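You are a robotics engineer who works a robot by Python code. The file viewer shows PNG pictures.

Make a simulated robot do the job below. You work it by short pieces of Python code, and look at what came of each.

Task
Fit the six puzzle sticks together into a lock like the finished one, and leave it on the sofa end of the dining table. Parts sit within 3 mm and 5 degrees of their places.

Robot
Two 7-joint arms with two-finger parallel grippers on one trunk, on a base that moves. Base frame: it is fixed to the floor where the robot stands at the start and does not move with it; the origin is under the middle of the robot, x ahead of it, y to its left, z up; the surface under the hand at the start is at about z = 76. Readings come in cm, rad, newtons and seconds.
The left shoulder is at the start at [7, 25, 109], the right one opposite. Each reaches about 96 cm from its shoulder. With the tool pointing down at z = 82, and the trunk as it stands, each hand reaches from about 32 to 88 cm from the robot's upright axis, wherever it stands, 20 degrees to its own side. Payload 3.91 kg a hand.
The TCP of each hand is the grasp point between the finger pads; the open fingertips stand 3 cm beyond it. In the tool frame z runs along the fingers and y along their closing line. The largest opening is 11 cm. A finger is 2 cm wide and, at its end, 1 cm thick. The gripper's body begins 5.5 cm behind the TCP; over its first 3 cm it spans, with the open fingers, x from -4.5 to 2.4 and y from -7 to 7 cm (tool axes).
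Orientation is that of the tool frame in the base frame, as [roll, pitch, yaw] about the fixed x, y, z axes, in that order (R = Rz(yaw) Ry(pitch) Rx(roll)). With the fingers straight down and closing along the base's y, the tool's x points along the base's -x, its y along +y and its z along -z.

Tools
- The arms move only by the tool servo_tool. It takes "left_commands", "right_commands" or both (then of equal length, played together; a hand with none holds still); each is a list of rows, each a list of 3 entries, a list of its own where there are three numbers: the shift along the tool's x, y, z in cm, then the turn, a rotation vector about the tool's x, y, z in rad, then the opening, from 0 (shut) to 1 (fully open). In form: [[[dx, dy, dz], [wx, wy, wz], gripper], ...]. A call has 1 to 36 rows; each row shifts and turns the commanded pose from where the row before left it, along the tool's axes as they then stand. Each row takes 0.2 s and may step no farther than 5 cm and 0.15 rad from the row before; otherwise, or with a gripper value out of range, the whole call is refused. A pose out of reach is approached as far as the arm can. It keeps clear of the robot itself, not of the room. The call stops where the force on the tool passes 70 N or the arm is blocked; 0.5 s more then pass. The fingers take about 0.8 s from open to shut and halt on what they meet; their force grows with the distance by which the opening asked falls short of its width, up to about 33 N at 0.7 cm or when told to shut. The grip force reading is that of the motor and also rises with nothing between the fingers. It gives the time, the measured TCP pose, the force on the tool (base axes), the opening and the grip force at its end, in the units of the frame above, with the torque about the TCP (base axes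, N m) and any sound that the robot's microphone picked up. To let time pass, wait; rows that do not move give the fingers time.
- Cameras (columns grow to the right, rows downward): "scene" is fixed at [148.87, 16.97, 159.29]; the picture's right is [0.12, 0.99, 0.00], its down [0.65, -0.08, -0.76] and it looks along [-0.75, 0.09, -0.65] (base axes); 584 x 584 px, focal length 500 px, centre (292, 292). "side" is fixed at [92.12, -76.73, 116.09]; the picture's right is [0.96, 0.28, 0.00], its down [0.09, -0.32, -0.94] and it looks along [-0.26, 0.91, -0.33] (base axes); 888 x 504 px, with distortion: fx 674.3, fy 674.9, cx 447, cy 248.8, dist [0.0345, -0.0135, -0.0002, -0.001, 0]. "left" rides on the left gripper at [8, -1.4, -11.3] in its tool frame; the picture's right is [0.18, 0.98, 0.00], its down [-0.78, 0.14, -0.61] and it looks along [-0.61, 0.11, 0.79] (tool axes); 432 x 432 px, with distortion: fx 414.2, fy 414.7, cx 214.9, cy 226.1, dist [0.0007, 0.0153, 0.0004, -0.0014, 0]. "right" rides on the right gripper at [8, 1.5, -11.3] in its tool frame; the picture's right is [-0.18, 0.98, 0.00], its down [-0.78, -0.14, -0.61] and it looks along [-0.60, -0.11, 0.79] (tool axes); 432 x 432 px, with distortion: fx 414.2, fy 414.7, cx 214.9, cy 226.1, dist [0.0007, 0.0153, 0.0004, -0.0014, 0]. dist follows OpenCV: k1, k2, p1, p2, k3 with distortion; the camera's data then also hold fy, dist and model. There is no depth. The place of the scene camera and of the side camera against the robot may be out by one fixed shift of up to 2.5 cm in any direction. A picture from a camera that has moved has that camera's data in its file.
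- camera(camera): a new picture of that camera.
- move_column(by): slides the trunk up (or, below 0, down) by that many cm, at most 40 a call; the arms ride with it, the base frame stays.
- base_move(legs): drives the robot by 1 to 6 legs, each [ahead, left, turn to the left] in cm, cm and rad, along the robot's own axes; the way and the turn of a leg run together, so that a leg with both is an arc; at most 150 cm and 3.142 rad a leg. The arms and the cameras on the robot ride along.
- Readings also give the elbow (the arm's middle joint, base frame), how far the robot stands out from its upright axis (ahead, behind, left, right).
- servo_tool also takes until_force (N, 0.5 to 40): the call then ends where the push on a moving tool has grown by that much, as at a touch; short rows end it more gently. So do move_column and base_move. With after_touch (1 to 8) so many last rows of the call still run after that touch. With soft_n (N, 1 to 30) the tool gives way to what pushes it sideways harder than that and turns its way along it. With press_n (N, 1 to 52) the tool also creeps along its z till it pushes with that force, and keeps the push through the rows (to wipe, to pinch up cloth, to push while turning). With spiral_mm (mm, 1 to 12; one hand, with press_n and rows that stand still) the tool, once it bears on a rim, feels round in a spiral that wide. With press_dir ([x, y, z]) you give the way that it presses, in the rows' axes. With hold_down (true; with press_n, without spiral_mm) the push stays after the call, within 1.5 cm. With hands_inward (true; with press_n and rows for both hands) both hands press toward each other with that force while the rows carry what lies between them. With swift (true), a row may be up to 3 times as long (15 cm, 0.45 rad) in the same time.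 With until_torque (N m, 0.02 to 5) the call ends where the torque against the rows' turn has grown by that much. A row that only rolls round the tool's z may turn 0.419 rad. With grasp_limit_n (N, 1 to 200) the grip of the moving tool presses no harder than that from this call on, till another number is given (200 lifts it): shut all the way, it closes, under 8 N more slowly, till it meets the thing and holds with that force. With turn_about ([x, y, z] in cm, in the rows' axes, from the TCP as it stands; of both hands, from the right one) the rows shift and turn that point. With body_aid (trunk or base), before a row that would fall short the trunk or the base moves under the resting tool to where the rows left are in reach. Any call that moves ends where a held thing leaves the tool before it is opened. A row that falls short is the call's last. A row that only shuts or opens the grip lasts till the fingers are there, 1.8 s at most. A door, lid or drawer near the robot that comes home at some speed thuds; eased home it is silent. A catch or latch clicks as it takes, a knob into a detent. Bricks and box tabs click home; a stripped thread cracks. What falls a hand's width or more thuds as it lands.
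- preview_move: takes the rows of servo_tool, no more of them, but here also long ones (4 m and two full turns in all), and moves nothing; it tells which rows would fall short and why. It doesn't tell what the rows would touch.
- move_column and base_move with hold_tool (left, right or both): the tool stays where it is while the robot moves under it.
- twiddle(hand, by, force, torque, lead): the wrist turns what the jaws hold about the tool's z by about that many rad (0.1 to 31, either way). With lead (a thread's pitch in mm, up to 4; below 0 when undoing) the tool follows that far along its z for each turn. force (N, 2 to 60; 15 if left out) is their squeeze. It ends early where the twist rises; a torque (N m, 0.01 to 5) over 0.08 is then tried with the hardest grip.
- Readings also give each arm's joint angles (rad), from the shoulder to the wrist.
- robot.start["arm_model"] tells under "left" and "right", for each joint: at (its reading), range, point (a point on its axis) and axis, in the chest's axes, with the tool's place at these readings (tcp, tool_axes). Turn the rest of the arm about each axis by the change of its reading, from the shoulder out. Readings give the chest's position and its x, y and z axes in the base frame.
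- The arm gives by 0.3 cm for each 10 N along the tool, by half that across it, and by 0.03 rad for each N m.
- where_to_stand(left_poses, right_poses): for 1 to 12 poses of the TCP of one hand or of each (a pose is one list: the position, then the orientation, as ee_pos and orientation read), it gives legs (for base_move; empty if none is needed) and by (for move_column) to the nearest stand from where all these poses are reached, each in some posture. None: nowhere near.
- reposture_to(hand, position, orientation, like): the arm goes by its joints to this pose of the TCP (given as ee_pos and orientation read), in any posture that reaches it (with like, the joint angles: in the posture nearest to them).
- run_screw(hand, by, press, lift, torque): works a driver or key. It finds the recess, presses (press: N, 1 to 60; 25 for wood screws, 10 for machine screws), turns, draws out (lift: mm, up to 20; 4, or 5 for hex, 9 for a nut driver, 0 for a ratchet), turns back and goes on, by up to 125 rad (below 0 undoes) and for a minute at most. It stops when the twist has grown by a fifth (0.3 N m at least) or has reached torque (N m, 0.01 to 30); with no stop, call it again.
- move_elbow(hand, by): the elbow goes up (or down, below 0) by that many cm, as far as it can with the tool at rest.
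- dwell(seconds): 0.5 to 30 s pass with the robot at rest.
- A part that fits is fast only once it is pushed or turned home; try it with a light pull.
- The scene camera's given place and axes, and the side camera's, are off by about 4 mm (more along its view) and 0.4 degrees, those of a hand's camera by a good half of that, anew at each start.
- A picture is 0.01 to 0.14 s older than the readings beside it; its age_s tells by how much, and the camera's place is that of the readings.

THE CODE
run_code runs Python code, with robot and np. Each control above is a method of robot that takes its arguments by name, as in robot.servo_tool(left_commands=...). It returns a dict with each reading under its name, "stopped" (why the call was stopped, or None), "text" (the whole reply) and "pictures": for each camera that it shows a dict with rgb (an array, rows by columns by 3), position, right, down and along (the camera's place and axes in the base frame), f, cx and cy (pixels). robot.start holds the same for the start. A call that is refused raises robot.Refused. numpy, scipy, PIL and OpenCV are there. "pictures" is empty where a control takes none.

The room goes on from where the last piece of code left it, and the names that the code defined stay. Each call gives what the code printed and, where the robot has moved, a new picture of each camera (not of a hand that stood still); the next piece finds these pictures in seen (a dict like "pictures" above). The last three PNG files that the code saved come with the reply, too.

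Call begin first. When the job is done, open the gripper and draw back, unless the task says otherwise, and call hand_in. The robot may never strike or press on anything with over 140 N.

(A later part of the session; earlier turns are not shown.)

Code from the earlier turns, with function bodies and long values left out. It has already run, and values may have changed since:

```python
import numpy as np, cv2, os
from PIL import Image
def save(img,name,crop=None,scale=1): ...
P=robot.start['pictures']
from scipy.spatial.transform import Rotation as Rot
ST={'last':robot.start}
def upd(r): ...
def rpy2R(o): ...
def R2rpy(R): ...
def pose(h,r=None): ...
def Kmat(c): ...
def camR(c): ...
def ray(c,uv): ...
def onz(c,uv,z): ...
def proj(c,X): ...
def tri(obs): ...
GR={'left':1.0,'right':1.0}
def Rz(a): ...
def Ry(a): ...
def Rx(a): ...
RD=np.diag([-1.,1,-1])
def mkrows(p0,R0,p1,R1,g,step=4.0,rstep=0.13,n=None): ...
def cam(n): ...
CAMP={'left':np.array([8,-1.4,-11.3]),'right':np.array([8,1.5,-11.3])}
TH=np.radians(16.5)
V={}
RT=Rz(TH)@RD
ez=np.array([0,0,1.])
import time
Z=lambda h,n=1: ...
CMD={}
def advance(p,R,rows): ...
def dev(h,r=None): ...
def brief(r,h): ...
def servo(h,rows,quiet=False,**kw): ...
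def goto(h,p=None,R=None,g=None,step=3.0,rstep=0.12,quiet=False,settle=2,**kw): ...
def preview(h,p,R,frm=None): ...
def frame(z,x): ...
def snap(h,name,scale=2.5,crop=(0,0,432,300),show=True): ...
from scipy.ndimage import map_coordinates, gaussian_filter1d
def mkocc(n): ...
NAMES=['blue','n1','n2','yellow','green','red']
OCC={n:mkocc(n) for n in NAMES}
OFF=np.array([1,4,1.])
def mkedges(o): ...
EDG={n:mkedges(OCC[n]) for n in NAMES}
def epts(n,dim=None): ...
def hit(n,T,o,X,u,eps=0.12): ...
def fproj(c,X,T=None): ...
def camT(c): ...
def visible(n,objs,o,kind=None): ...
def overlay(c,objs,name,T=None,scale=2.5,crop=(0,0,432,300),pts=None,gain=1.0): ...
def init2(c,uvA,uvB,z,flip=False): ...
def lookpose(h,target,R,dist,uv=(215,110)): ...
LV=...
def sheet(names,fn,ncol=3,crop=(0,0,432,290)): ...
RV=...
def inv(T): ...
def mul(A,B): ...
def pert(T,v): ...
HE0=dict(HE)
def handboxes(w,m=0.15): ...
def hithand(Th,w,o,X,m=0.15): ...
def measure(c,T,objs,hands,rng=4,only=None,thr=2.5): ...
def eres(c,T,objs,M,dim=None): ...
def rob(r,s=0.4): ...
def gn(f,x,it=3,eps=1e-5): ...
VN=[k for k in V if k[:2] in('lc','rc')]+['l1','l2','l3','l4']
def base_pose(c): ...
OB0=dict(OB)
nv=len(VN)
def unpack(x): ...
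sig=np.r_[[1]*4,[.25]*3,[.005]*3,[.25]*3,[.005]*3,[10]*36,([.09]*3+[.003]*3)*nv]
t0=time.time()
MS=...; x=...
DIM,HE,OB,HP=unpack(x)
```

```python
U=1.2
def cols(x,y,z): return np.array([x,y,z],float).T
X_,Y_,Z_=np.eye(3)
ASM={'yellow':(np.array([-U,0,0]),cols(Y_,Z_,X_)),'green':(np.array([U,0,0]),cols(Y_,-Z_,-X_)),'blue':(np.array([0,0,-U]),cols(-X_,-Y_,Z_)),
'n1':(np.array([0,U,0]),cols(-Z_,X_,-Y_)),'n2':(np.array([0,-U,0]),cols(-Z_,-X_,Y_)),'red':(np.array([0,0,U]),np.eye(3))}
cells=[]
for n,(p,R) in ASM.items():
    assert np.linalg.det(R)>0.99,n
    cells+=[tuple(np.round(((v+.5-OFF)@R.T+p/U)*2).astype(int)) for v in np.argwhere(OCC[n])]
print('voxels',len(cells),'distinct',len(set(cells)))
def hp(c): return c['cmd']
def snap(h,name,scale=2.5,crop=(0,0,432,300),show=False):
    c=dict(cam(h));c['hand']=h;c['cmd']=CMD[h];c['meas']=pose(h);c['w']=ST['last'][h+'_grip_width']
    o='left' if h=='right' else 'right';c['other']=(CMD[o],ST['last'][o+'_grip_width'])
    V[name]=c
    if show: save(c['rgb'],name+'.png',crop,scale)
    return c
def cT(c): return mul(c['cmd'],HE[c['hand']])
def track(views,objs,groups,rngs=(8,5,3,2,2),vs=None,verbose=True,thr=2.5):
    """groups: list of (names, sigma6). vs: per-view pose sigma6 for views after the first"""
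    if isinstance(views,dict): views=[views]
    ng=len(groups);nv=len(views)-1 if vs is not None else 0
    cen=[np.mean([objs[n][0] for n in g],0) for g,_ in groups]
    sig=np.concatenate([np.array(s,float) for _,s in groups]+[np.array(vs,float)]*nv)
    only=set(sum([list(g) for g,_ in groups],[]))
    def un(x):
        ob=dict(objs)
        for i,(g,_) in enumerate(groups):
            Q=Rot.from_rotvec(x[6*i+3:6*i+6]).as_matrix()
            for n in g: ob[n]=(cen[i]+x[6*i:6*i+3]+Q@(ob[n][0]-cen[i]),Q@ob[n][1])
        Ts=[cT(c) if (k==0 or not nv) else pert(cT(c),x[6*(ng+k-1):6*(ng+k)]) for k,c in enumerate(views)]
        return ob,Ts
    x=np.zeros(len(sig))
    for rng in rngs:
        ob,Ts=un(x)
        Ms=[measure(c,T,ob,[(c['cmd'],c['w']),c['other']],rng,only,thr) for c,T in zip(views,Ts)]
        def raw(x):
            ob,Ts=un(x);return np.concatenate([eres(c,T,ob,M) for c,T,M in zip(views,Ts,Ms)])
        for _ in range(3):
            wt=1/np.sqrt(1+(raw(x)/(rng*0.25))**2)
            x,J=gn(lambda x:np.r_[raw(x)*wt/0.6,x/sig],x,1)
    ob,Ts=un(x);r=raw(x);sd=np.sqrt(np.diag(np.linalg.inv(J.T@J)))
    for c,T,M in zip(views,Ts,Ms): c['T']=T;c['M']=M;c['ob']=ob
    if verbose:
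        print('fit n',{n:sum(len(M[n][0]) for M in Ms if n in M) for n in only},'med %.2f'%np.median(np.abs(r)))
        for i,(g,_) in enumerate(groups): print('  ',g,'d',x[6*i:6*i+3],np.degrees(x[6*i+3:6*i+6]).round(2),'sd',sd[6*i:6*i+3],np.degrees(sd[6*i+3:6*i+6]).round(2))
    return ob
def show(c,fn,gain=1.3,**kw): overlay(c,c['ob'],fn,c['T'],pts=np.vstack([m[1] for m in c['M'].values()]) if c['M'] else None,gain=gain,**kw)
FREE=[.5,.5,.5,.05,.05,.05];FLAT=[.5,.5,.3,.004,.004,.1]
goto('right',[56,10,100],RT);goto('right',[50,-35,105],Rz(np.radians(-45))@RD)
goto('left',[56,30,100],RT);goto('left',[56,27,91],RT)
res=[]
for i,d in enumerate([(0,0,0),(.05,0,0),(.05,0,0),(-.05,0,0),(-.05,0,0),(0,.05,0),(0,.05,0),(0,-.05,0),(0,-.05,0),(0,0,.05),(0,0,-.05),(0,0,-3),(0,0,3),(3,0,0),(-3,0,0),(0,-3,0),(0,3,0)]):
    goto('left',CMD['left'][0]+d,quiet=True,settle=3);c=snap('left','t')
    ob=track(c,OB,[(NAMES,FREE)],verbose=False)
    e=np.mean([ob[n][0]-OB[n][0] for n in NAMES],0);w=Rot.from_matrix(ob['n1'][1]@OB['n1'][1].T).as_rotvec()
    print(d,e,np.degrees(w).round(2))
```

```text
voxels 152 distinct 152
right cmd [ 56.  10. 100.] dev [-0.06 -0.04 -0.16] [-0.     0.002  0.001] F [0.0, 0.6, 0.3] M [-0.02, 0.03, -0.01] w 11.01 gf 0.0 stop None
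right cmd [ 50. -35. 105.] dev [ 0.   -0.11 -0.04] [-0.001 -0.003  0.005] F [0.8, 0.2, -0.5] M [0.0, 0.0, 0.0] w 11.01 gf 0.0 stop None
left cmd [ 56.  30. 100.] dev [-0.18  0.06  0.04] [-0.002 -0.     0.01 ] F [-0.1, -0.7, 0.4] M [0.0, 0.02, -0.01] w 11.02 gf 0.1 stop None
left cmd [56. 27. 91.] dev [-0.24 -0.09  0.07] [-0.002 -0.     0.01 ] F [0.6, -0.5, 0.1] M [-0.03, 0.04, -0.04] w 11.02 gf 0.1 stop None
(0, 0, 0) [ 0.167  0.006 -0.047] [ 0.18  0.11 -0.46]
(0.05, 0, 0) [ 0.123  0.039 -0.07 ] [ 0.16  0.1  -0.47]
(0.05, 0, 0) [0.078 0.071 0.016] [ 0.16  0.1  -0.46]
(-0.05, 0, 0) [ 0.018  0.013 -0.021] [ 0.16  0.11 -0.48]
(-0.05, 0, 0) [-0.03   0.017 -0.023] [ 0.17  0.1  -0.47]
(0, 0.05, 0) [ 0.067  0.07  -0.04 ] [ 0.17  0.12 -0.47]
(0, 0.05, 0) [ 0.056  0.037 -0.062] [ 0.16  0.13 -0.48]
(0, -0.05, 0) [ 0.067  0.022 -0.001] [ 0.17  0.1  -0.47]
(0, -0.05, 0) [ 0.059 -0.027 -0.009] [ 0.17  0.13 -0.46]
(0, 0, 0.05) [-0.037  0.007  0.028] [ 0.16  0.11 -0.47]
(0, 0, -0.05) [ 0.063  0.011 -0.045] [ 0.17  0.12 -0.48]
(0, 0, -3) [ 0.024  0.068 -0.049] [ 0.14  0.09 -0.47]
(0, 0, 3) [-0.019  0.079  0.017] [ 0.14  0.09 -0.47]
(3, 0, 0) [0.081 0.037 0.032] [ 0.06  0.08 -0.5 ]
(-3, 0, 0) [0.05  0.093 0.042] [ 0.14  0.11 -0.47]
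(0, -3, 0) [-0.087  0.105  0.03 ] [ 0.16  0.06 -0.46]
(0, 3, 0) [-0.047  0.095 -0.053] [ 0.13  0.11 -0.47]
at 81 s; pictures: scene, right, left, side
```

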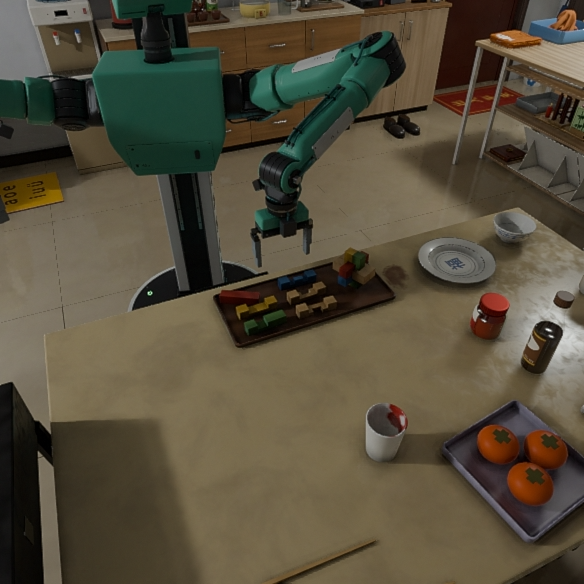

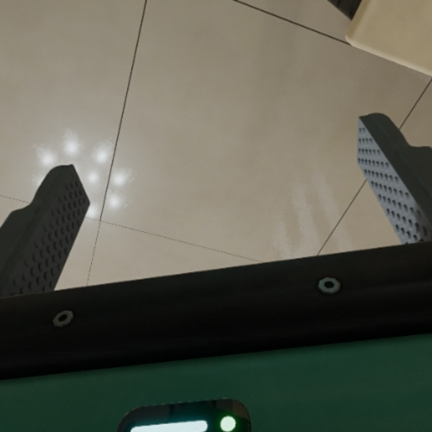

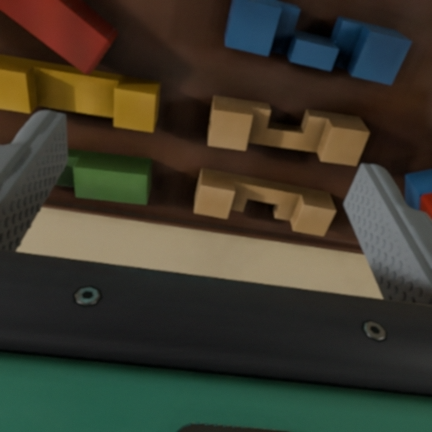

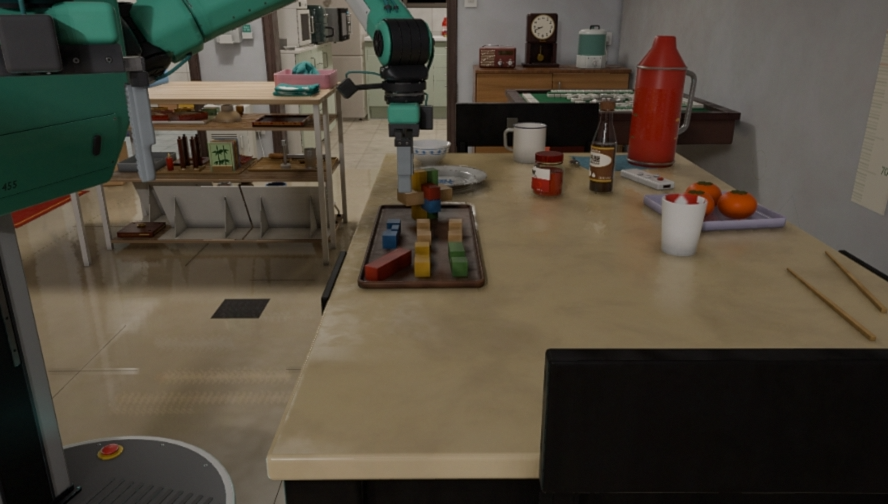

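```python
def probe(tag):
    c=snap('left','t')
    ob=track(c,OB,[(NAMES,FREE)],verbose=False,rngs=(6,3,2))
    e=np.mean([ob[n][0]-OB[n][0] for n in NAMES],0);w=Rot.from_matrix(ob['n1'][1]@OB['n1'][1].T).as_rotvec()
    print(tag,'true-cmd',-e,np.degrees(w).round(2),'meas-cmd',dev('left')[0],'campos',(np.array(c['position'])-mul(CMD['left'],HE0['left'])[0]))
for i in range(2): probe('rest')
for i in range(2): upd(robot.dwell(seconds=0.5));probe('dwell')
for i in range(4): servo('left',Z('left',2),quiet=True);probe('zero')
for i in range(6): servo('left',[[[0,0,0.01],[0,0,0],1]]+Z('left',2),quiet=True);probe('0.01')
for i in range(5): servo('left',[[[0,0,-0.02],[0,0,0],1]],quiet=True);probe('0.02 1row')
for i in range(5): servo('left',[[[0,0.02,0],[0,0,0],1]]*10,quiet=True);probe('0.2 10rows')
```

```text
rest true-cmd [ 0.047 -0.095  0.054] [ 0.15  0.11 -0.47] meas-cmd [-0.04 -0.07  0.23] campos [ 0.031 -0.037  0.085]
rest true-cmd [ 0.046 -0.096  0.055] [ 0.14  0.1  -0.47] meas-cmd [-0.04 -0.07  0.23] campos [ 0.031 -0.037  0.085]
dwell true-cmd [ 0.051 -0.104  0.056] [ 0.12  0.08 -0.49] meas-cmd [-0.03 -0.08  0.23] campos [ 0.041 -0.047  0.085]
dwell true-cmd [ 0.052 -0.111  0.056] [ 0.14  0.09 -0.48] meas-cmd [-0.03 -0.08  0.23] campos [ 0.041 -0.057  0.085]
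zero true-cmd [ 0.051 -0.112  0.056] [ 0.14  0.1  -0.48] meas-cmd [-0.03 -0.08  0.23] campos [ 0.041 -0.057  0.085]
zero true-cmd [ 0.051 -0.112  0.056] [ 0.15  0.1  -0.47] meas-cmd [-0.03 -0.08  0.23] campos [ 0.041 -0.057  0.085]
zero true-cmd [ 0.051 -0.11   0.056] [ 0.14  0.1  -0.48] meas-cmd [-0.03 -0.08  0.23] campos [ 0.041 -0.057  0.085]
zero true-cmd [ 0.05  -0.112  0.057] [ 0.15  0.09 -0.47] meas-cmd [-0.03 -0.08  0.23] campos [ 0.041 -0.057  0.085]
0.01 true-cmd [ 0.05  -0.11   0.067] [ 0.14  0.11 -0.48] meas-cmd [-0.03 -0.08  0.24] campos [ 0.041 -0.057  0.095]
0.01 true-cmd [ 0.051 -0.112  0.077] [ 0.16  0.09 -0.47] meas-cmd [-0.03 -0.08  0.25] campos [ 0.041 -0.057  0.105]
0.01 true-cmd [ 0.064 -0.028  0.106] [ 0.15  0.1  -0.47] meas-cmd [ 0.06 -0.03  0.07] campos [ 0.081 -0.087  0.115]
0.01 true-cmd [ 0.063 -0.029  0.113] [ 0.14  0.09 -0.49] meas-cmd [ 0.06 -0.03  0.08] campos [ 0.081 -0.087  0.125]
0.01 true-cmd [ 0.064 -0.03   0.122] [ 0.16  0.11 -0.47] meas-cmd [ 0.06 -0.03  0.09] campos [ 0.081 -0.087  0.135]
0.01 true-cmd [ 0.059 -0.05   0.046] [ 0.14  0.11 -0.48] meas-cmd [-0.03 -0.11  0.03] campos [ 0.041 -0.167  0.015]
0.02 1row true-cmd [0.065 0.021 0.049] [ 0.16  0.1  -0.46] meas-cmd [ 0.03  0.04 -0.06] campos [ 0.131 -0.127  0.065]
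0.02 1row true-cmd [0.071 0.027 0.034] [ 0.16  0.11 -0.48] meas-cmd [ 0.04  0.04 -0.07] campos [ 0.141 -0.127  0.055]
0.02 1row true-cmd [0.066 0.012 0.033] [ 0.17  0.11 -0.48] meas-cmd [ 0.03  0.03 -0.08] campos [ 0.131 -0.137  0.055]
0.02 1row true-cmd [ 0.067 -0.013  0.148] [ 0.17  0.1  -0.47] meas-cmd [0.18 0.13 0.19] campos [ 0.121 -0.087  0.135]
0.02 1row true-cmd [ 0.069 -0.014  0.125] [ 0.16  0.09 -0.47] meas-cmd [0.18 0.12 0.16] campos [ 0.121 -0.087  0.105]
0.2 10rows true-cmd [ 0.052 -0.044  0.073] [ 0.15  0.1  -0.48] meas-cmd [ 0.107 -0.122  0.15 ] campos [-0.032 -0.069  0.125]
0.2 10rows true-cmd [0.042 0.018 0.053] [ 0.17  0.11 -0.46] meas-cmd [ 0.004 -0.044  0.1  ] campos [-0.065  0.009  0.065]
0.2 10rows true-cmd [0.036 0.    0.022] [ 0.17  0.11 -0.48] meas-cmd [ 0.08  -0.045  0.04 ] campos [-0.009 -0.073 -0.045]
0.2 10rows true-cmd [0.015 0.003 0.068] [ 0.17  0.13 -0.46] meas-cmd [-0.073 -0.027 -0.04 ] campos [-0.052  0.046 -0.015]
0.2 10rows true-cmd [-0.001  0.005  0.014] [ 0.19  0.14 -0.46] meas-cmd [-0.016  0.081  0.11 ] campos [-0.045 -0.096 -0.015]
at 101 s; pictures: scene, left, side
```

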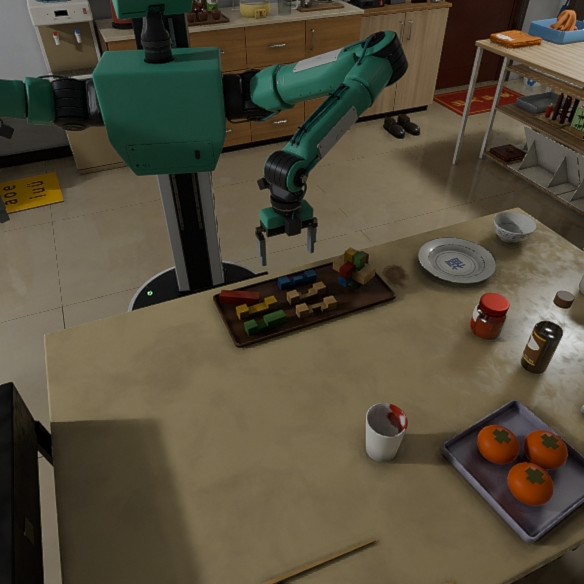

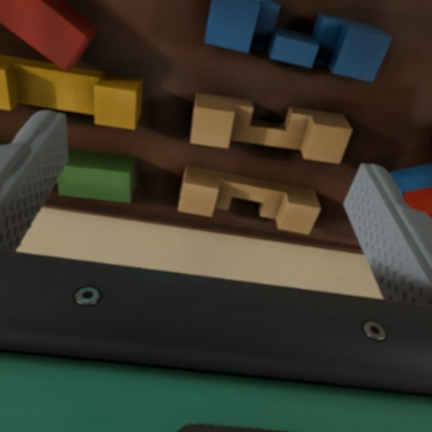

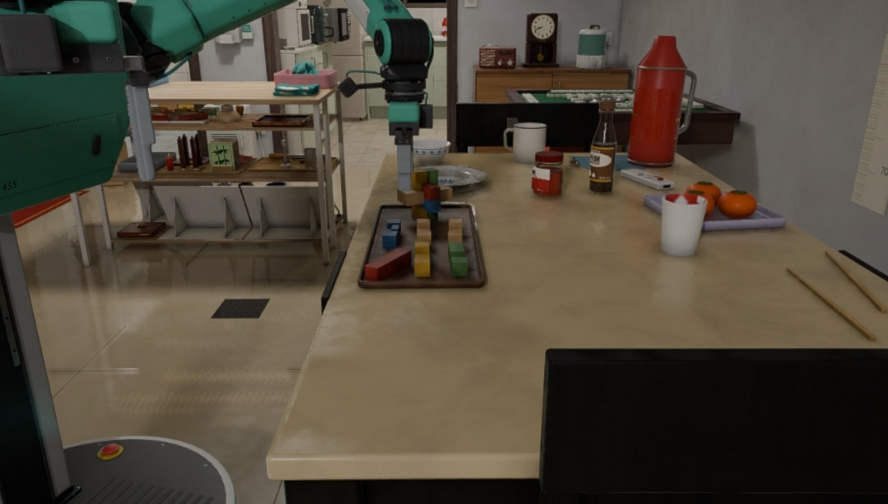

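```python
def est_from(c):
    h=c['hand'];pc=np.array(c['position'])-c['meas'][1]@(HE0[h][0]*0+NOM[h])
    return (0.45*c['cmd'][0]+0.35*pc+0.2*c['meas'][0],c['meas'][1])
NOM={'left':np.array([8.0,-1.45,-11.3]),'right':np.array([8.0,1.47,-11.3])}
def snap(h,name='t',scale=2.5,crop=(0,0,432,300),show=False):
    c=dict(cam(h));c['hand']=h;c['cmd']=CMD[h];c['meas']=pose(h);c['w']=ST['last'][h+'_grip_width']
    o='left' if h=='right' else 'right';c['other']=(CMD[o],ST['last'][o+'_grip_width'])
    c['est']=est_from(c);V[name]=c
    if show: save(c['rgb'],name+'.png',crop,scale)
    return c
def cT(c): return mul(c['est'],HE[c['hand']])
def pvpath(h,poses):
    p0,R0=CMD[h];rows=[]
    for p,R in poses:
        p=np.array(p,float);rows+=mkrows(p0,R0,p,R,GR[h],step=100,rstep=2.0);p0,R0=p,R
    return robot.preview_move(**{h+'_commands':rows})['text']
def Rt(yaw,tilt=0): return Rz(np.radians(yaw))@Ry(np.radians(tilt))@RD
print(Rt(0,45)[:,2])
S0=np.array([63,2,80.])
for yaw in (16.5,-30,-73.5,-120,-163.5,60):
    print(yaw,pvpath('left',[(S0+[0,0,8],Rt(yaw/2)),(S0+[0,0,8],Rt(yaw)),(S0,Rt(yaw,45)),(S0,Rt(yaw,-45))]))
for yaw in (-73.5,-90,-110):
    print('R',yaw,pvpath('right',[([64,-8,90],Rt(yaw)),([64,-8,79],Rt(yaw)),([64,-8,90],Rt(yaw)),([64,-8,86],Rt(yaw,90)),([64,-8,83],Rt(yaw,90))]),Rt(yaw,90)[:,2],Rt(yaw,90)[:,0])
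```

```text
[-0.707  0.    -0.707]
16.5 left hand would fall short: row 1, 2, 3, 4 (row 1: joint 1, 2 at its end (1 is at the shoulder); short by 15.5 cm and 0.087 rad; another posture of the arm reaches the last pose; with body_aid the robot looks for a place from which the rows are in reach)
-30 left hand would fall short: row 1, 2, 3, 4 (row 1: joint 1, 2 at its end (1 is at the shoulder); short by 15.5 cm and 0.314 rad; another posture of the arm reaches the last pose; with body_aid the robot looks for a place from which the rows are in reach)
-73.5 left hand would fall short: row 1, 2, 3, 4 (row 1: joint 1, 2 at its end (1 is at the shoulder); short by 15.4 cm and 0.524 rad; another posture of the arm reaches the last pose; with body_aid the robot looks for a place from which the rows are in reach)
-120 left hand would fall short: row 1, 2, 3, 4 (row 1: joint 1, 2 at its end (1 is at the shoulder); short by 15.5 cm and 0.75 rad; another posture of the arm reaches the last pose; with body_aid the robot looks for a place from which the rows are in reach)
-163.5 left hand would fall short: row 1, 2, 3, 4 (row 1: joint 1, 2 at its end (1 is at the shoulder); short by 15.5 cm and 0.977 rad; another posture of the arm reaches the last pose; with body_aid the robot looks for a place from which the rows are in reach)
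60 left hand would fall short: row 1, 2, 3, 4 (row 1: joint 1, 2 at its end (1 is at the shoulder); short by 15.5 cm and 0.14 rad; another posture of the arm reaches the last pose; with body_aid the robot looks for a place from which the rows are in reach)
R -73.5 every row is in reach [-0.284  0.959 -0.   ] [-0.  0.  1.]
R -90 every row is in reach [-0.  1. -0.] [-0.  0.  1.]
R -110 every row is in reach [ 0.342  0.94  -0.   ] [0. 0. 1.]
at 101 s; pictures: scene, side
```

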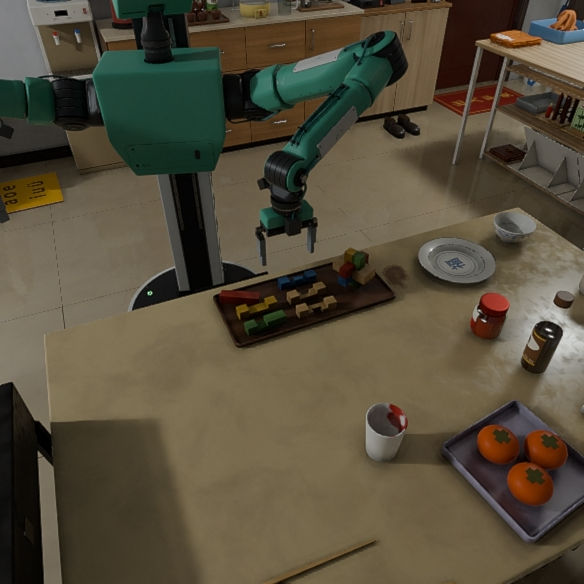

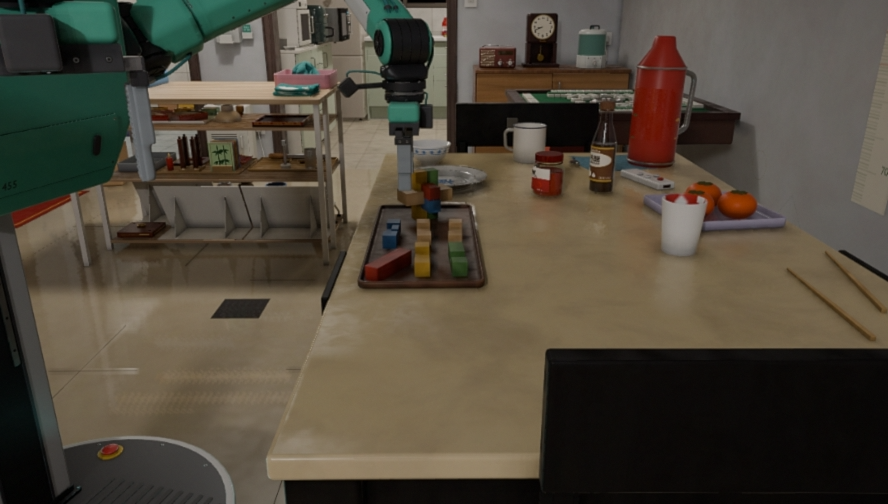

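```python
AM=robot.start['arm_model']
def chestT(r=None):
    r=r or ST['last'];return (np.array(r['chest position']),np.array(r['chest axes']).T)
def fk(h,q,full=False):
    m=AM[h];R=np.eye(3);p=np.zeros(3);pts=[];axs=[]
    for i in range(7):
        a=np.array(m['axis'][i]);a/=np.linalg.norm(a);o=np.array(m['point'][i])
        pts.append(p+R@o);axs.append(R@a)
        Q=Rot.from_rotvec(a*(q[i]-m['at'][i])).as_matrix()
        p=p+R@(o-Q@o);R=R@Q
    C=chestT();T=mul(C,(p+R@np.array(m['tcp']),R@np.array(m['tool_axes']).T))
    if full: return T,np.array(pts)@C[1].T+C[0],np.array(axs)@C[1].T
    return T
def ik(h,T,q0,it=60,center=0.15):
    rg=np.array(AM[h]['range']);mid=rg.mean(1);hw=(rg[:,1]-rg[:,0])/2;q=np.array(q0,float)
    for k in range(it):
        (p,R),pts,axs=fk(h,q,True)
        e=np.r_[(T[0]-p)/30,Rot.from_matrix(T[1]@R.T).as_rotvec()]
        J=np.vstack([np.cross(axs,p-pts).T/30,axs.T]);Jp=J.T@np.linalg.inv(J@J.T+1e-3*np.eye(6))
        dq=Jp@e+(np.eye(7)-Jp@J)@(-center*((q-mid)/hw)**5)*(k<it-8)
        q=np.clip(q+dq*min(1,0.3/max(1e-9,np.abs(dq).max())),rg[:,0],rg[:,1])
    return q,np.linalg.norm(e),np.minimum(q-rg[:,0],rg[:,1]-q).min()
for h in ('left','right'): print(fk(h,ST['last'][h+'_joint angles'])[0],pose(h)[0],ST['last'][h+'_joint angles'])
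rng_=np.random.default_rng(0)
def sols(h,T,n=25):
    rg=np.array(AM[h]['range']);out=[]
    for i in range(n):
        q,e,m=ik(h,T,rng_.uniform(rg[:,0],rg[:,1]))
        if e<2e-3 and not any(np.abs(q-o[0]).max()<0.35 for o in out): out.append((q,m))
    for q,m in sorted(out,key=lambda o:-o[1]): print(q.round(2),'margin %.2f'%m,'elbow',fk(h,q,True)[1][3].round(0))
    return out
sols('left',(np.array([63,0,85.]),Rt(0)));print()
sols('left',(np.array([60,25,80.]),Rt(16)));
```

```text
[55.308 27.883 91.235] [55.7  28.04 91.15] [-0.965, 2.337, 0.798, 1.892, 1.885, -1.164, 1.159]
[ 49.642 -35.204 105.154] [ 50.13 -35.21 105.1 ] [2.248, 1.115, -1.979, 1.957, -1.232, 1.655, -1.564]
[ 1.54  0.25 -1.65  1.4  -1.59  1.48 -1.99] margin 0.53 elbow [ 46.  33. 107.]
[ 1.07  0.12 -0.93  1.4   0.93 -1.97  0.98] margin 0.04 elbow [43. 28. 91.]

[ 1.51  0.8  -1.74  1.7   1.5  -1.37  1.19] margin 0.64 elbow [ 36.  52. 107.]
[ 1.36  0.81 -1.53  1.7  -1.73  1.48 -1.97] margin 0.53 elbow [ 35.  52. 103.]
[ 1.24  0.8  -1.36  1.7   1.34 -1.56  1.16] margin 0.44 elbow [ 35.  52. 100.]
at 101 s; pictures: none, as the robot has not moved
```

```python
goto('left',[52,32,100],RT);goto('left',[46,45,112],RT)
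T=(np.array([46,45,112.]),RT)
q,e,m=ik('left',T,[1.6,1.1,-1.8,1.9,1.5,-1.5,1.0]);print(q,e,m,ST['last']['left_joint angles'])
def repost(h,T,like):
    r=upd(robot.reposture_to(hand=h,position=list(map(float,T[0])),orientation=list(map(float,R2rpy(T[1]))),like=list(map(float,like))))
    CMD[h]=(np.array(T[0],float),T[1]);brief(r,h);print(r[h+'_joint angles'],r[h+'_elbow']);return r
r=repost('left',T,q)
for yaw in (16.5,-30,-73.5,-120,-163.5,60):
    print(yaw,pvpath('left',[(S0+[0,0,8],Rt(yaw/2)),(S0+[0,0,8],Rt(yaw)),(S0,Rt(yaw,45)),(S0,Rt(yaw,-45))]))
```

```text
left cmd [ 52.  32. 100.] dev [-0.09 -0.05  0.1 ] [-0.002 -0.     0.01 ] F [0.9, -0.2, -0.6] M [0.02, 0.01, 0.0] w 11.02 gf 0.2 stop None
left cmd [ 46.  45. 112.] dev [-0.03  0.03  0.  ] [-0.002 -0.     0.01 ] F [0.2, -0.1, -0.9] M [0.0, 0.0, 0.01] w 11.02 gf 0.0 stop None
[ 2.163  1.307 -1.671  1.866  1.871 -1.973  0.901] 5.681533061594501e-16 0.034325917396109684 [-0.447, 1.895, 0.836, 1.881, 1.972, -1.808, 0.855]
left cmd [ 46.  45. 112.] dev [ 0.04  0.12 -0.07] [-0.004  0.002  0.001] F [-0.3, -0.1, 0.7] M [-0.02, -0.02, -0.01] w 11.02 gf 0.0 stop None
[2.168, 1.311, -1.662, 1.874, 1.881, -1.981, 0.913] [17.13, 63.07, 115.96]
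16.5 every row is in reach
-30 every row is in reach
-73.5 every row is in reach
-120 every row is in reach
-163.5 every row is in reach
60 every row is in reach
at 111 s; pictures: scene, left, side
```

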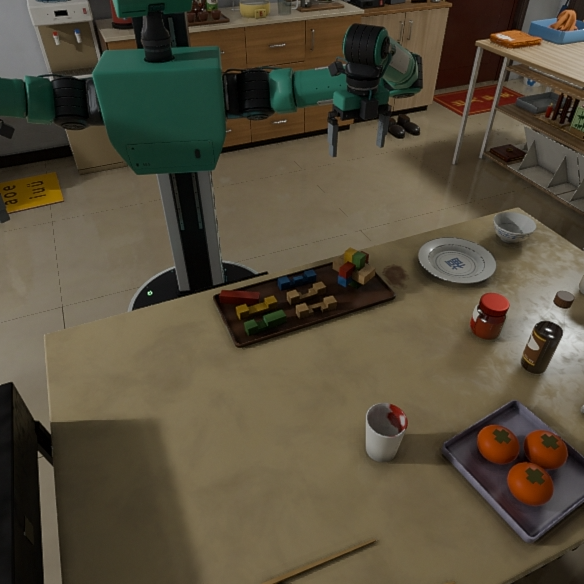

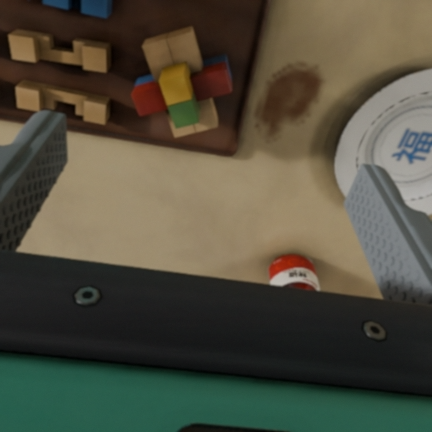

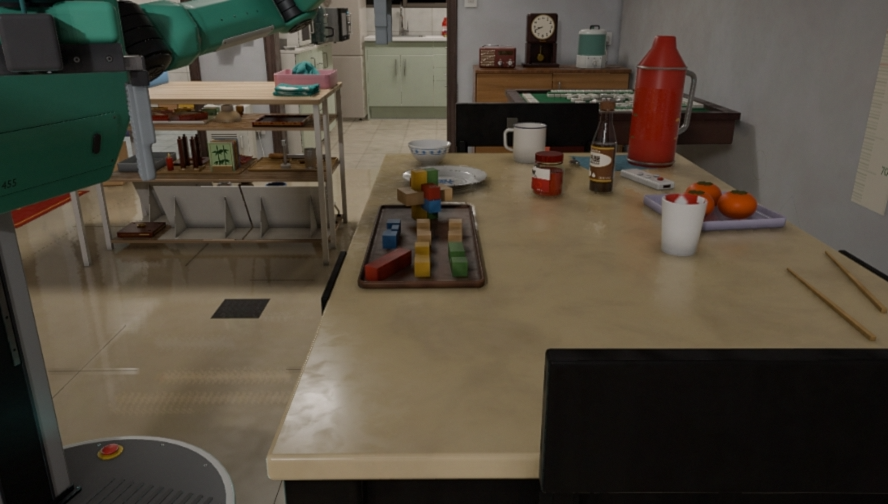

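```python
goto('left',[51,39,96],RT,step=2)
c=snap('left','m0')
A=onz(V['l0'],(240,98),86.1);B=onz(V['l0'],(262,122),86.1)
print(A,B)
mo=(A+B)/2;mo[2]=76.52+4.8
cand=onz(V['l0'],(np.array([738,347])+np.array([820,300]))/2/3,86.1);a1=onz(V['l0'],np.array([738,347])/3,86.1);a2=onz(V['l0'],np.array([820,300])/3,86.1)
yaw=np.arctan2(*(a2-a1)[[1,0]])-np.pi/2;print(cand,np.degrees(yaw))
TM=(np.array([cand[0],cand[1],81.3]),Rz(yaw))
MOD={n+'_m':mul(TM,ASM[n]) for n in NAMES}
ob=track(c,{**OB,**MOD},[(list(MOD),FREE)],rngs=(12,8,5,3,2))
MOD={n:ob[n] for n in MOD};TM=mul(MOD['red_m'],inv(ASM['red']));print(TM[0],np.degrees(R2rpy(TM[1])))
show(c,'a.png')
print(ST['last']['left_joint angles'])
```

```text
left cmd [51. 39. 96.] dev [-0.11  0.04  0.13] [-0.004  0.002  0.001] F [-0.1, -0.2, 0.2] M [-0.01, -0.02, 0.02] w 11.02 gf 0.0 stop None
[52.702 43.185 86.1  ] [54.279 45.309 86.1  ]
[53.185 44.845 86.1  ] 42.07329808802029
fit n {'n1_m': 37, 'green_m': 16, 'yellow_m': 28, 'blue_m': 23, 'n2_m': 37, 'red_m': 47} med 0.31
   ['blue_m', 'n1_m', 'n2_m', 'yellow_m', 'green_m', 'red_m'] d [ 0.26  -0.101  0.033] [ 0.35 -0.29 -0.32] sd [0.012 0.012 0.03 ] [0.17 0.16 0.1 ]
[53.445 44.745 81.333] [ 0.068 -0.45  41.749]
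[1.908, 1.229, -1.799, 1.962, 1.709, -1.607, 1.012]
at 113 s; pictures: scene, left, side, a.png
```

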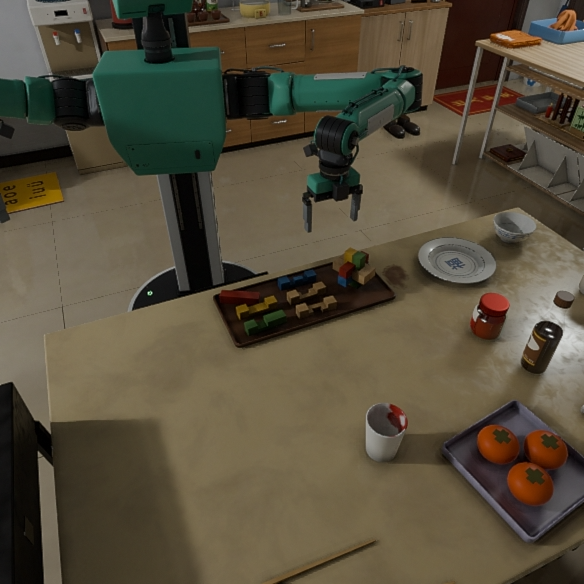

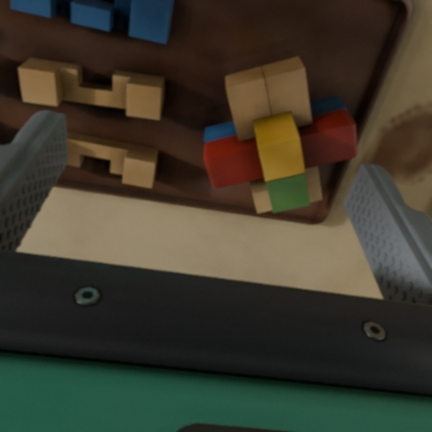

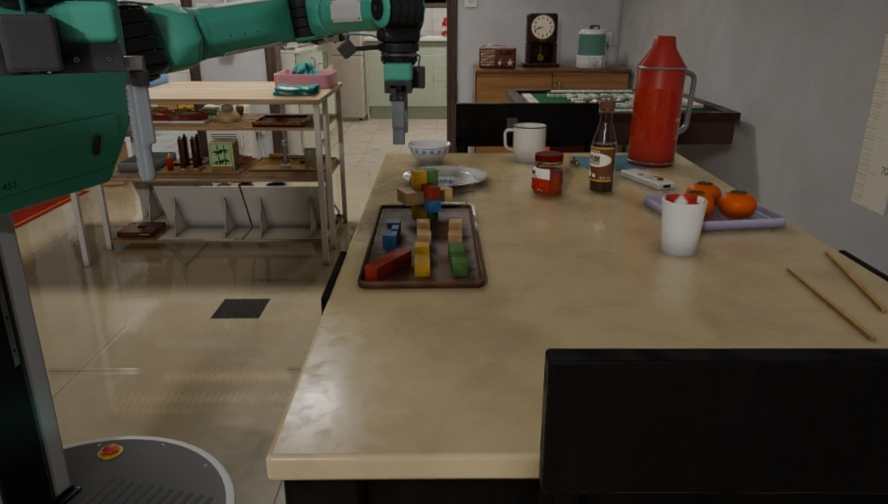

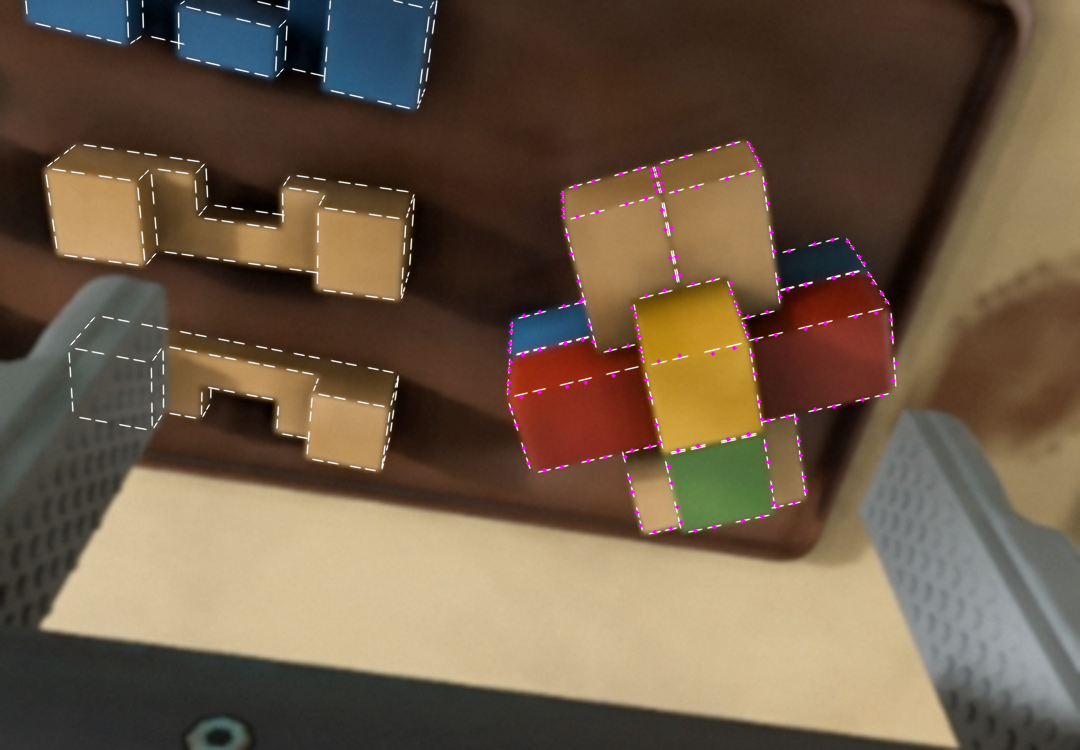

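```python
HW=1.18
HELD={}
def Rfix(h,R):
    return CMD[h][1]@pose(h)[1].T@R
def allob(): return {**OB,**MOD}
def graspR(n,yawhint,tilt,ax=1):
    d=OB[n][1][:,ax];yw=np.degrees(np.arctan2(d[1],d[0]))-90
    yw=yawhint+(yw-yawhint+90)%180-90
    return Rt(yw,tilt),yw
def clearance(Th,w,objs,skip=()):
    lo,hi=handboxes(w,0);lo=lo.copy();hi=hi.copy()
    for i in range(6):
        if hi[i,1]>0: hi[i,1]=min(hi[i,1],w/2+1.6)
        else: lo[i,1]=max(lo[i,1],-w/2-1.6)
    lo=np.vstack([lo,[5.5,-4.5,-15]]);hi=np.vstack([hi,[11,4.5,-9]]);out={}
    for n,(p,R) in objs.items():
        if n in skip: continue
        X=((epts(n.split('_')[0])@R.T+p)-Th[0])@Th[1]
        d=np.linalg.norm(np.maximum(0,np.maximum(lo[None]-X[:,None],X[:,None]-hi[None])),axis=2).min()
        if d<2: out[n]=round(float(d),2)
    return out
def safego(h,p,R=None,**kw):
    R=CMD[h][1] if R is None else R
    pv=pvpath(h,[(p,R)])
    if 'every row' not in pv: raise RuntimeError(pv)
    r=goto(h,p,R,**kw)
    if r['stopped']: raise RuntimeError(r['stopped'])
    return r
def turnto(h,p,yaw,tilt=0,**kw):
    y0=YAW[h]
    if abs(yaw-y0)>150: safego(h,(CMD[h][0]+np.array(p))/2,Rt((yaw+y0)/2,0),quiet=True,settle=0)
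    r=safego(h,p,Rt(yaw,tilt),**kw);YAW[h]=yaw;return r
YAW={'left':16.5,'right':-45}
def hover(h,n,yawhint,tilt=0,dz=None,back=4.0,prior=FLAT,g=1.0):
    dz=dz or (2.25 if tilt==0 else 2.65)
    R,yw=graspR(n,yawhint,tilt)
    turnto(h,OB[n][0]-R@[0,0,dz+back],yw,tilt,g=g,quiet=True,settle=3)
    c=snap(h);ob=track(c,allob(),[([n],prior)],rngs=(10,6,3,2,2));OB[n]=ob[n]
    R,yw=graspR(n,yawhint,tilt);G=(OB[n][0]-R@[0,0,dz],R)
    print('grasp at',G[0],'yaw %.1f'%yw,'piece',OB[n][0],'clear',clearance(G,11*g,allob()))
    return c,G
def grip(h,g,n=5,quiet=False,**kw): return servo(h,[[[0,0,0],[0,0,0],float(g)]]*n,quiet=quiet,**kw)
def Fm(h,n=4): return np.array(servo(h,Z(h,n),quiet=True)[h+'_ft_force'])
def inhand(h,n,guess=None,prior=FREE,verbose=True):
    c=snap(h);ob=allob()
    ob[n]=mul(c['est'],HELD[n]) if guess is None else guess
    ob=track(c,ob,[([n],prior)],rngs=(8,5,3,2,2),verbose=verbose)
    OB[n]=ob[n];HELD[n]=mul(inv(c['est']),ob[n])
    Q=HELD[n][1];print('in hand',n,HELD[n][0],'long axis',Q[:,1],'z axis',Q[:,2]);return c
def take(h,n,G,g=0.78,lift=3.0):
    R=Rfix(h,G[1])
    safego(h,G[0]-G[1]@[0,0,2.6],R,quiet=True,settle=1)
    F0=Fm(h,3)
    for d in (1.8,1.0,0.4,0):
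        r=goto(h,G[0]-G[1]@[0,0,d],R,step=0.4,quiet=True,settle=2)
        if np.linalg.norm(np.array(r[h+'_ft_force'])-F0)>3.5:
            brief(r,h);goto(h,G[0]-G[1]@[0,0,d+0.6],R);raise RuntimeError('touch on the way down')
    w=GR[h]
    servo(h,[[[0,0,0],[0,0,0],float(v)] for v in np.linspace(w,g,7)[1:]]+[[[0,0,0],[0,0,0],g]]*3)
    T0=mul(inv(G),OB[n]);HELD[n]=(T0[0]*[1,0,1],T0[1])
    goto(h,CMD[h][0]+[0,0,lift],step=0.8,settle=3)
    return inhand(h,n)
goto('left',[55,33,92],RT,quiet=True)
c,G=hover('left','n1',17);show(c,'a.png')
```

```text
fit n {'n1': 99} med 0.17
   ['n1'] d [-0.039 -0.043 -0.164] [0.01 0.07 0.  ] sd [0.009 0.006 0.022] [0.19 0.17 0.11]
grasp at [57.101 32.317 79.821] yaw 18.8 piece [57.101 32.317 77.571] clear {'n1': 0.7, 'yellow': 1.04, 'blue_m': 0.98, 'red_m': 0.95}
at 116 s; pictures: scene, left, side, a.png
```

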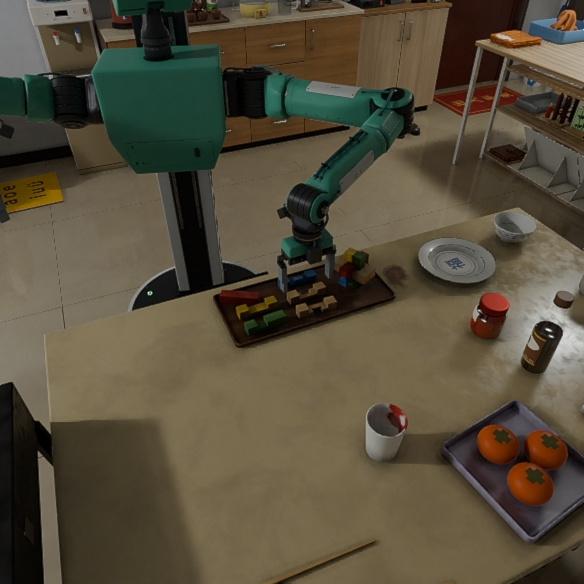

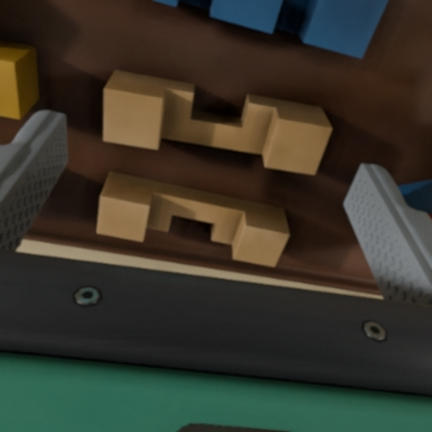

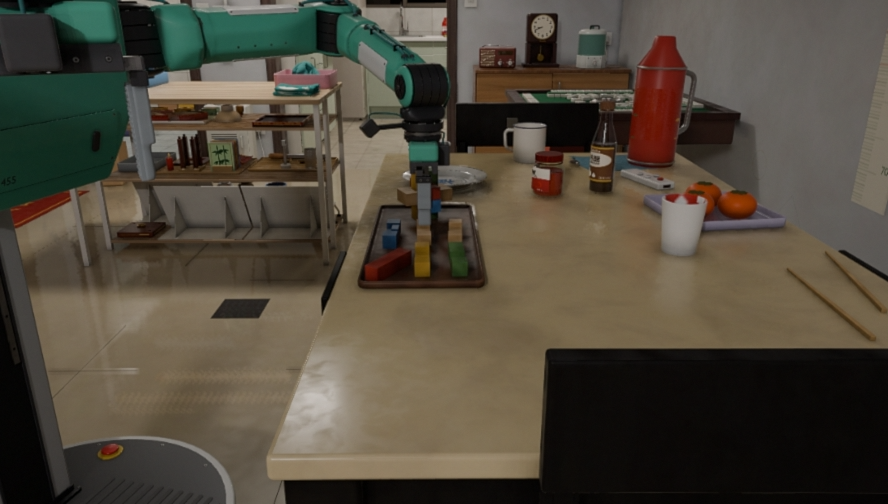

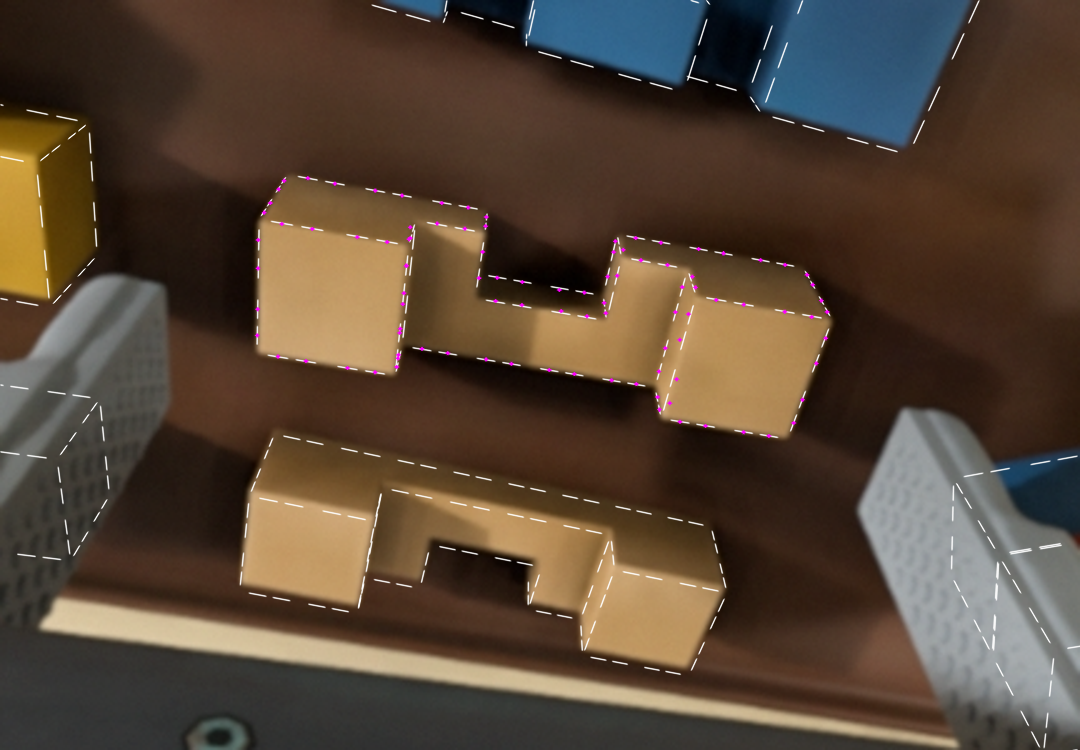

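```python
c=take('left','n1',G);show(c,'a.png')
```

```text
left cmd [57.1  32.32 79.82] dev [-0.11 -0.12  0.16] [ 0.005  0.002 -0.   ] F [0.4, -0.7, 2.1] M [-0.04, 0.03, 0.01] w 9.56 gf 32.8 stop None
left cmd [57.1  32.32 82.82] dev [-0.05  0.01 -0.04] [ 0.005  0.002 -0.   ] F [-0.5, 0.5, 0.3] M [0.02, 0.0, -0.01] w 9.56 gf 32.0 stop None
fit n {'n1': 90} med 0.20
   ['n1'] d [ 0.108 -0.072  0.009] [-0.13 -0.14  0.  ] sd [0.011 0.007 0.022] [0.34 0.26 0.2 ]
in hand n1 [-0.079 -0.103  2.241] long axis [ 0.     1.    -0.001] z axis [ 0.017 -0.001 -1.   ]
at 125 s; pictures: scene, left, side, a.png
```

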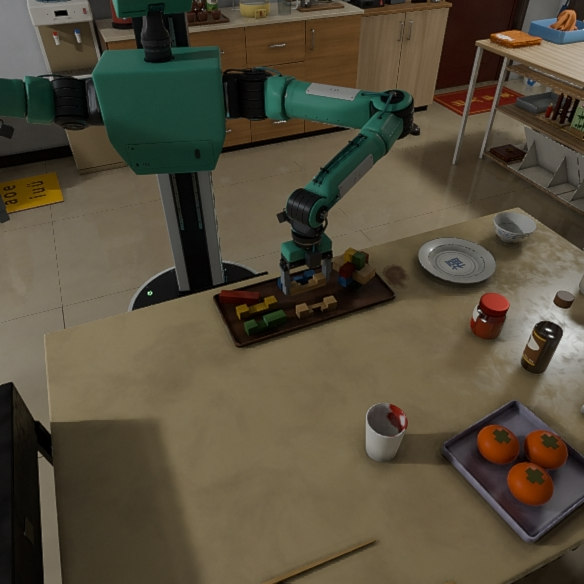

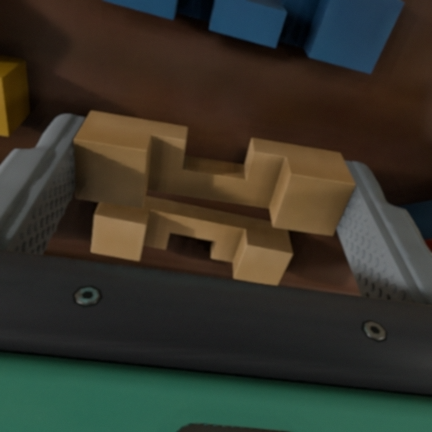

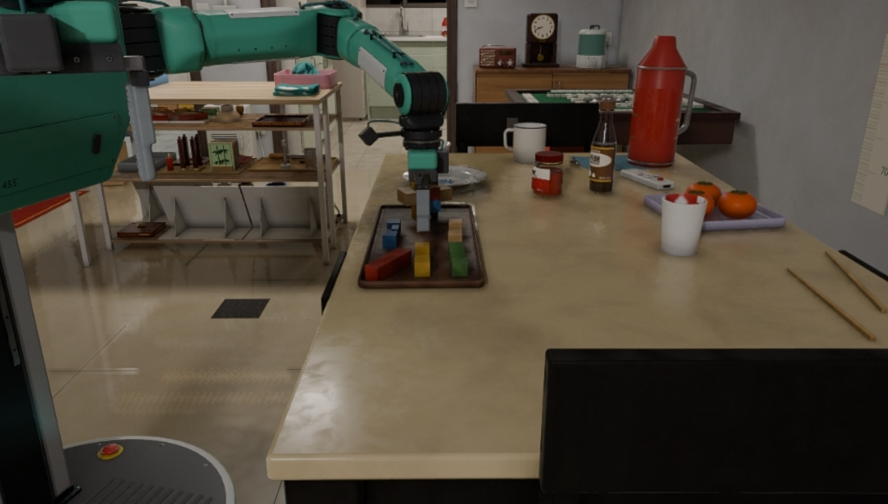

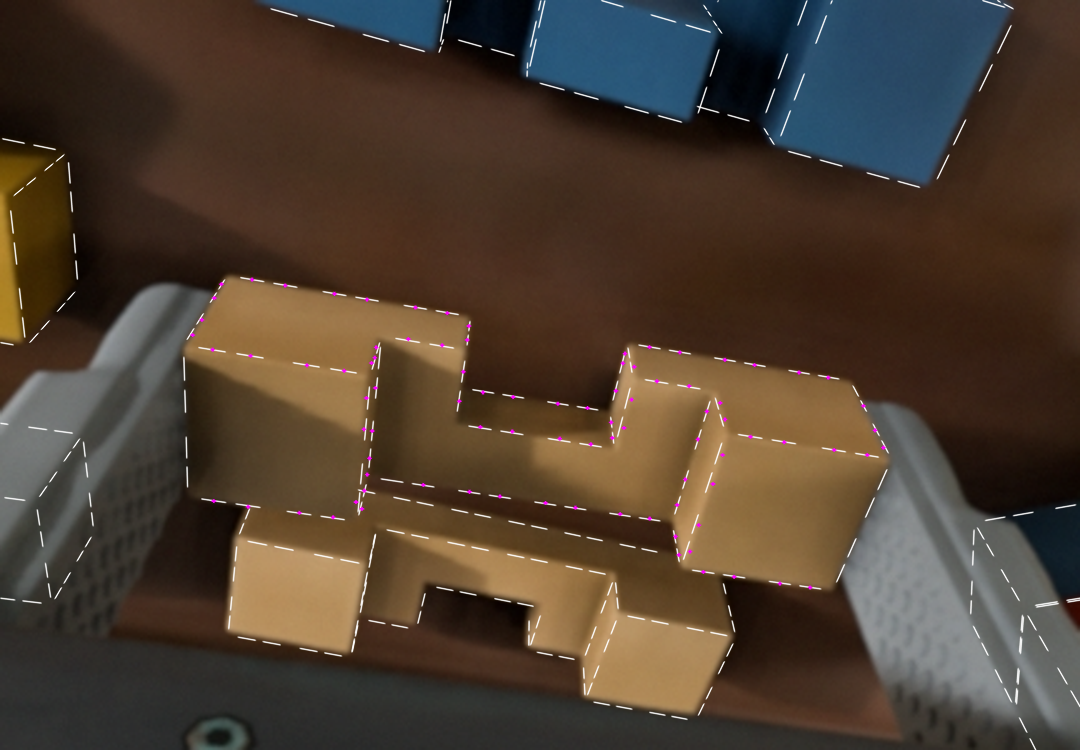

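```python
HE['left']=(HE['left'][0]+[0,0.1,0],HE['left'][1]);HELD['n1']=(HELD['n1'][0]*[1,0,1],HELD['n1'][1])
ZT=76.0
def touchdown(h,d=(0,0,-1),stepc=0.06,thr=1.3,maxd=1.0,n=4,verbose=True):
    d=np.array(d,float);F0=Fm(h,6);tr=[]
    for i in range(int(round(maxd/stepc))):
        r=goto(h,CMD[h][0]+d*stepc,quiet=True,settle=n+1);f=np.array(r[h+'_ft_force'])-F0;tr.append(round(float(-f@d),1))
        if -f@d>thr or np.linalg.norm(f)>5:
            if verbose: print('touch',tr,f,CMD[h][0])
            return True,f
    if verbose: print('no touch',tr)
    return False,f
def release(h,g=1.0,back=4.0):
    servo(h,[[[0,0,0],[0,0,0],float(v)] for v in np.linspace(GR[h],g,7)[1:]]+[[[0,0,0],[0,0,0],g]]*2,quiet=True)
    if back: goto(h,CMD[h][0]-CMD[h][1][:,2]*back,step=0.8,quiet=True,settle=3)
def flatten(T):
    R=T[1];k=np.argmax(np.abs(R[2]));v=R[:,k]*np.sign(R[2,k]);w=np.cross(v,ez)
    return (T[0],Rot.from_rotvec(w/max(1e-9,np.linalg.norm(w))*np.arcsin(min(1,np.linalg.norm(w)))).as_matrix()@R)
def put(h,n,xy,yaw,tilt,zs,above=0.3,hi=4.0):
    R=Rt(yaw,tilt);pc=np.array([xy[0],xy[1],zs+HW])-R@HELD[n][0]
    turnto(h,pc+[0,0,hi],yaw,tilt,quiet=True)
    Rc=Rfix(h,R);goto(h,pc+[0,0,above],Rc,step=0.8,quiet=True,settle=3)
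    ok,f=touchdown(h,maxd=above+0.5)
    if not ok: raise RuntimeError('no surface')
    c=snap(h);OB[n]=flatten(mul(c['est'],HELD[n]));print('surface at',OB[n][0][2]-HW+f[2]*0.03)
    goto(h,CMD[h][0]+[0,0,0.04],quiet=True)
    release(h)
    c=snap(h);ob=track(c,allob(),[([n],FLAT)],rngs=(8,5,3,2,2));OB[n]=flatten(ob[n]);HELD.pop(n)
    return c
SXY=(63,-2)
safego('left',CMD['left'][0]+[0,0,8],quiet=True)
c=put('left','n1',SXY,60,0,ZT,above=0.5,hi=8);show(c,'a.png');print(ST['last']['left_joint angles'])
```

```text
touch [0.8, 1.7] [-0.5  0.9  1.7] [62.961 -2.068 79.801]
surface at 76.39062794058627
fit n {'n1': 97} med 0.27
   ['n1'] d [ 0.133 -0.004 -0.436] [-0.01  0.09 -0.03] sd [0.007 0.012 0.029] [0.18 0.2  0.13]
[1.62, 0.19, -1.805, 1.382, 1.649, -1.358, 2.231]
at 141 s; pictures: scene, left, side, a.png
```

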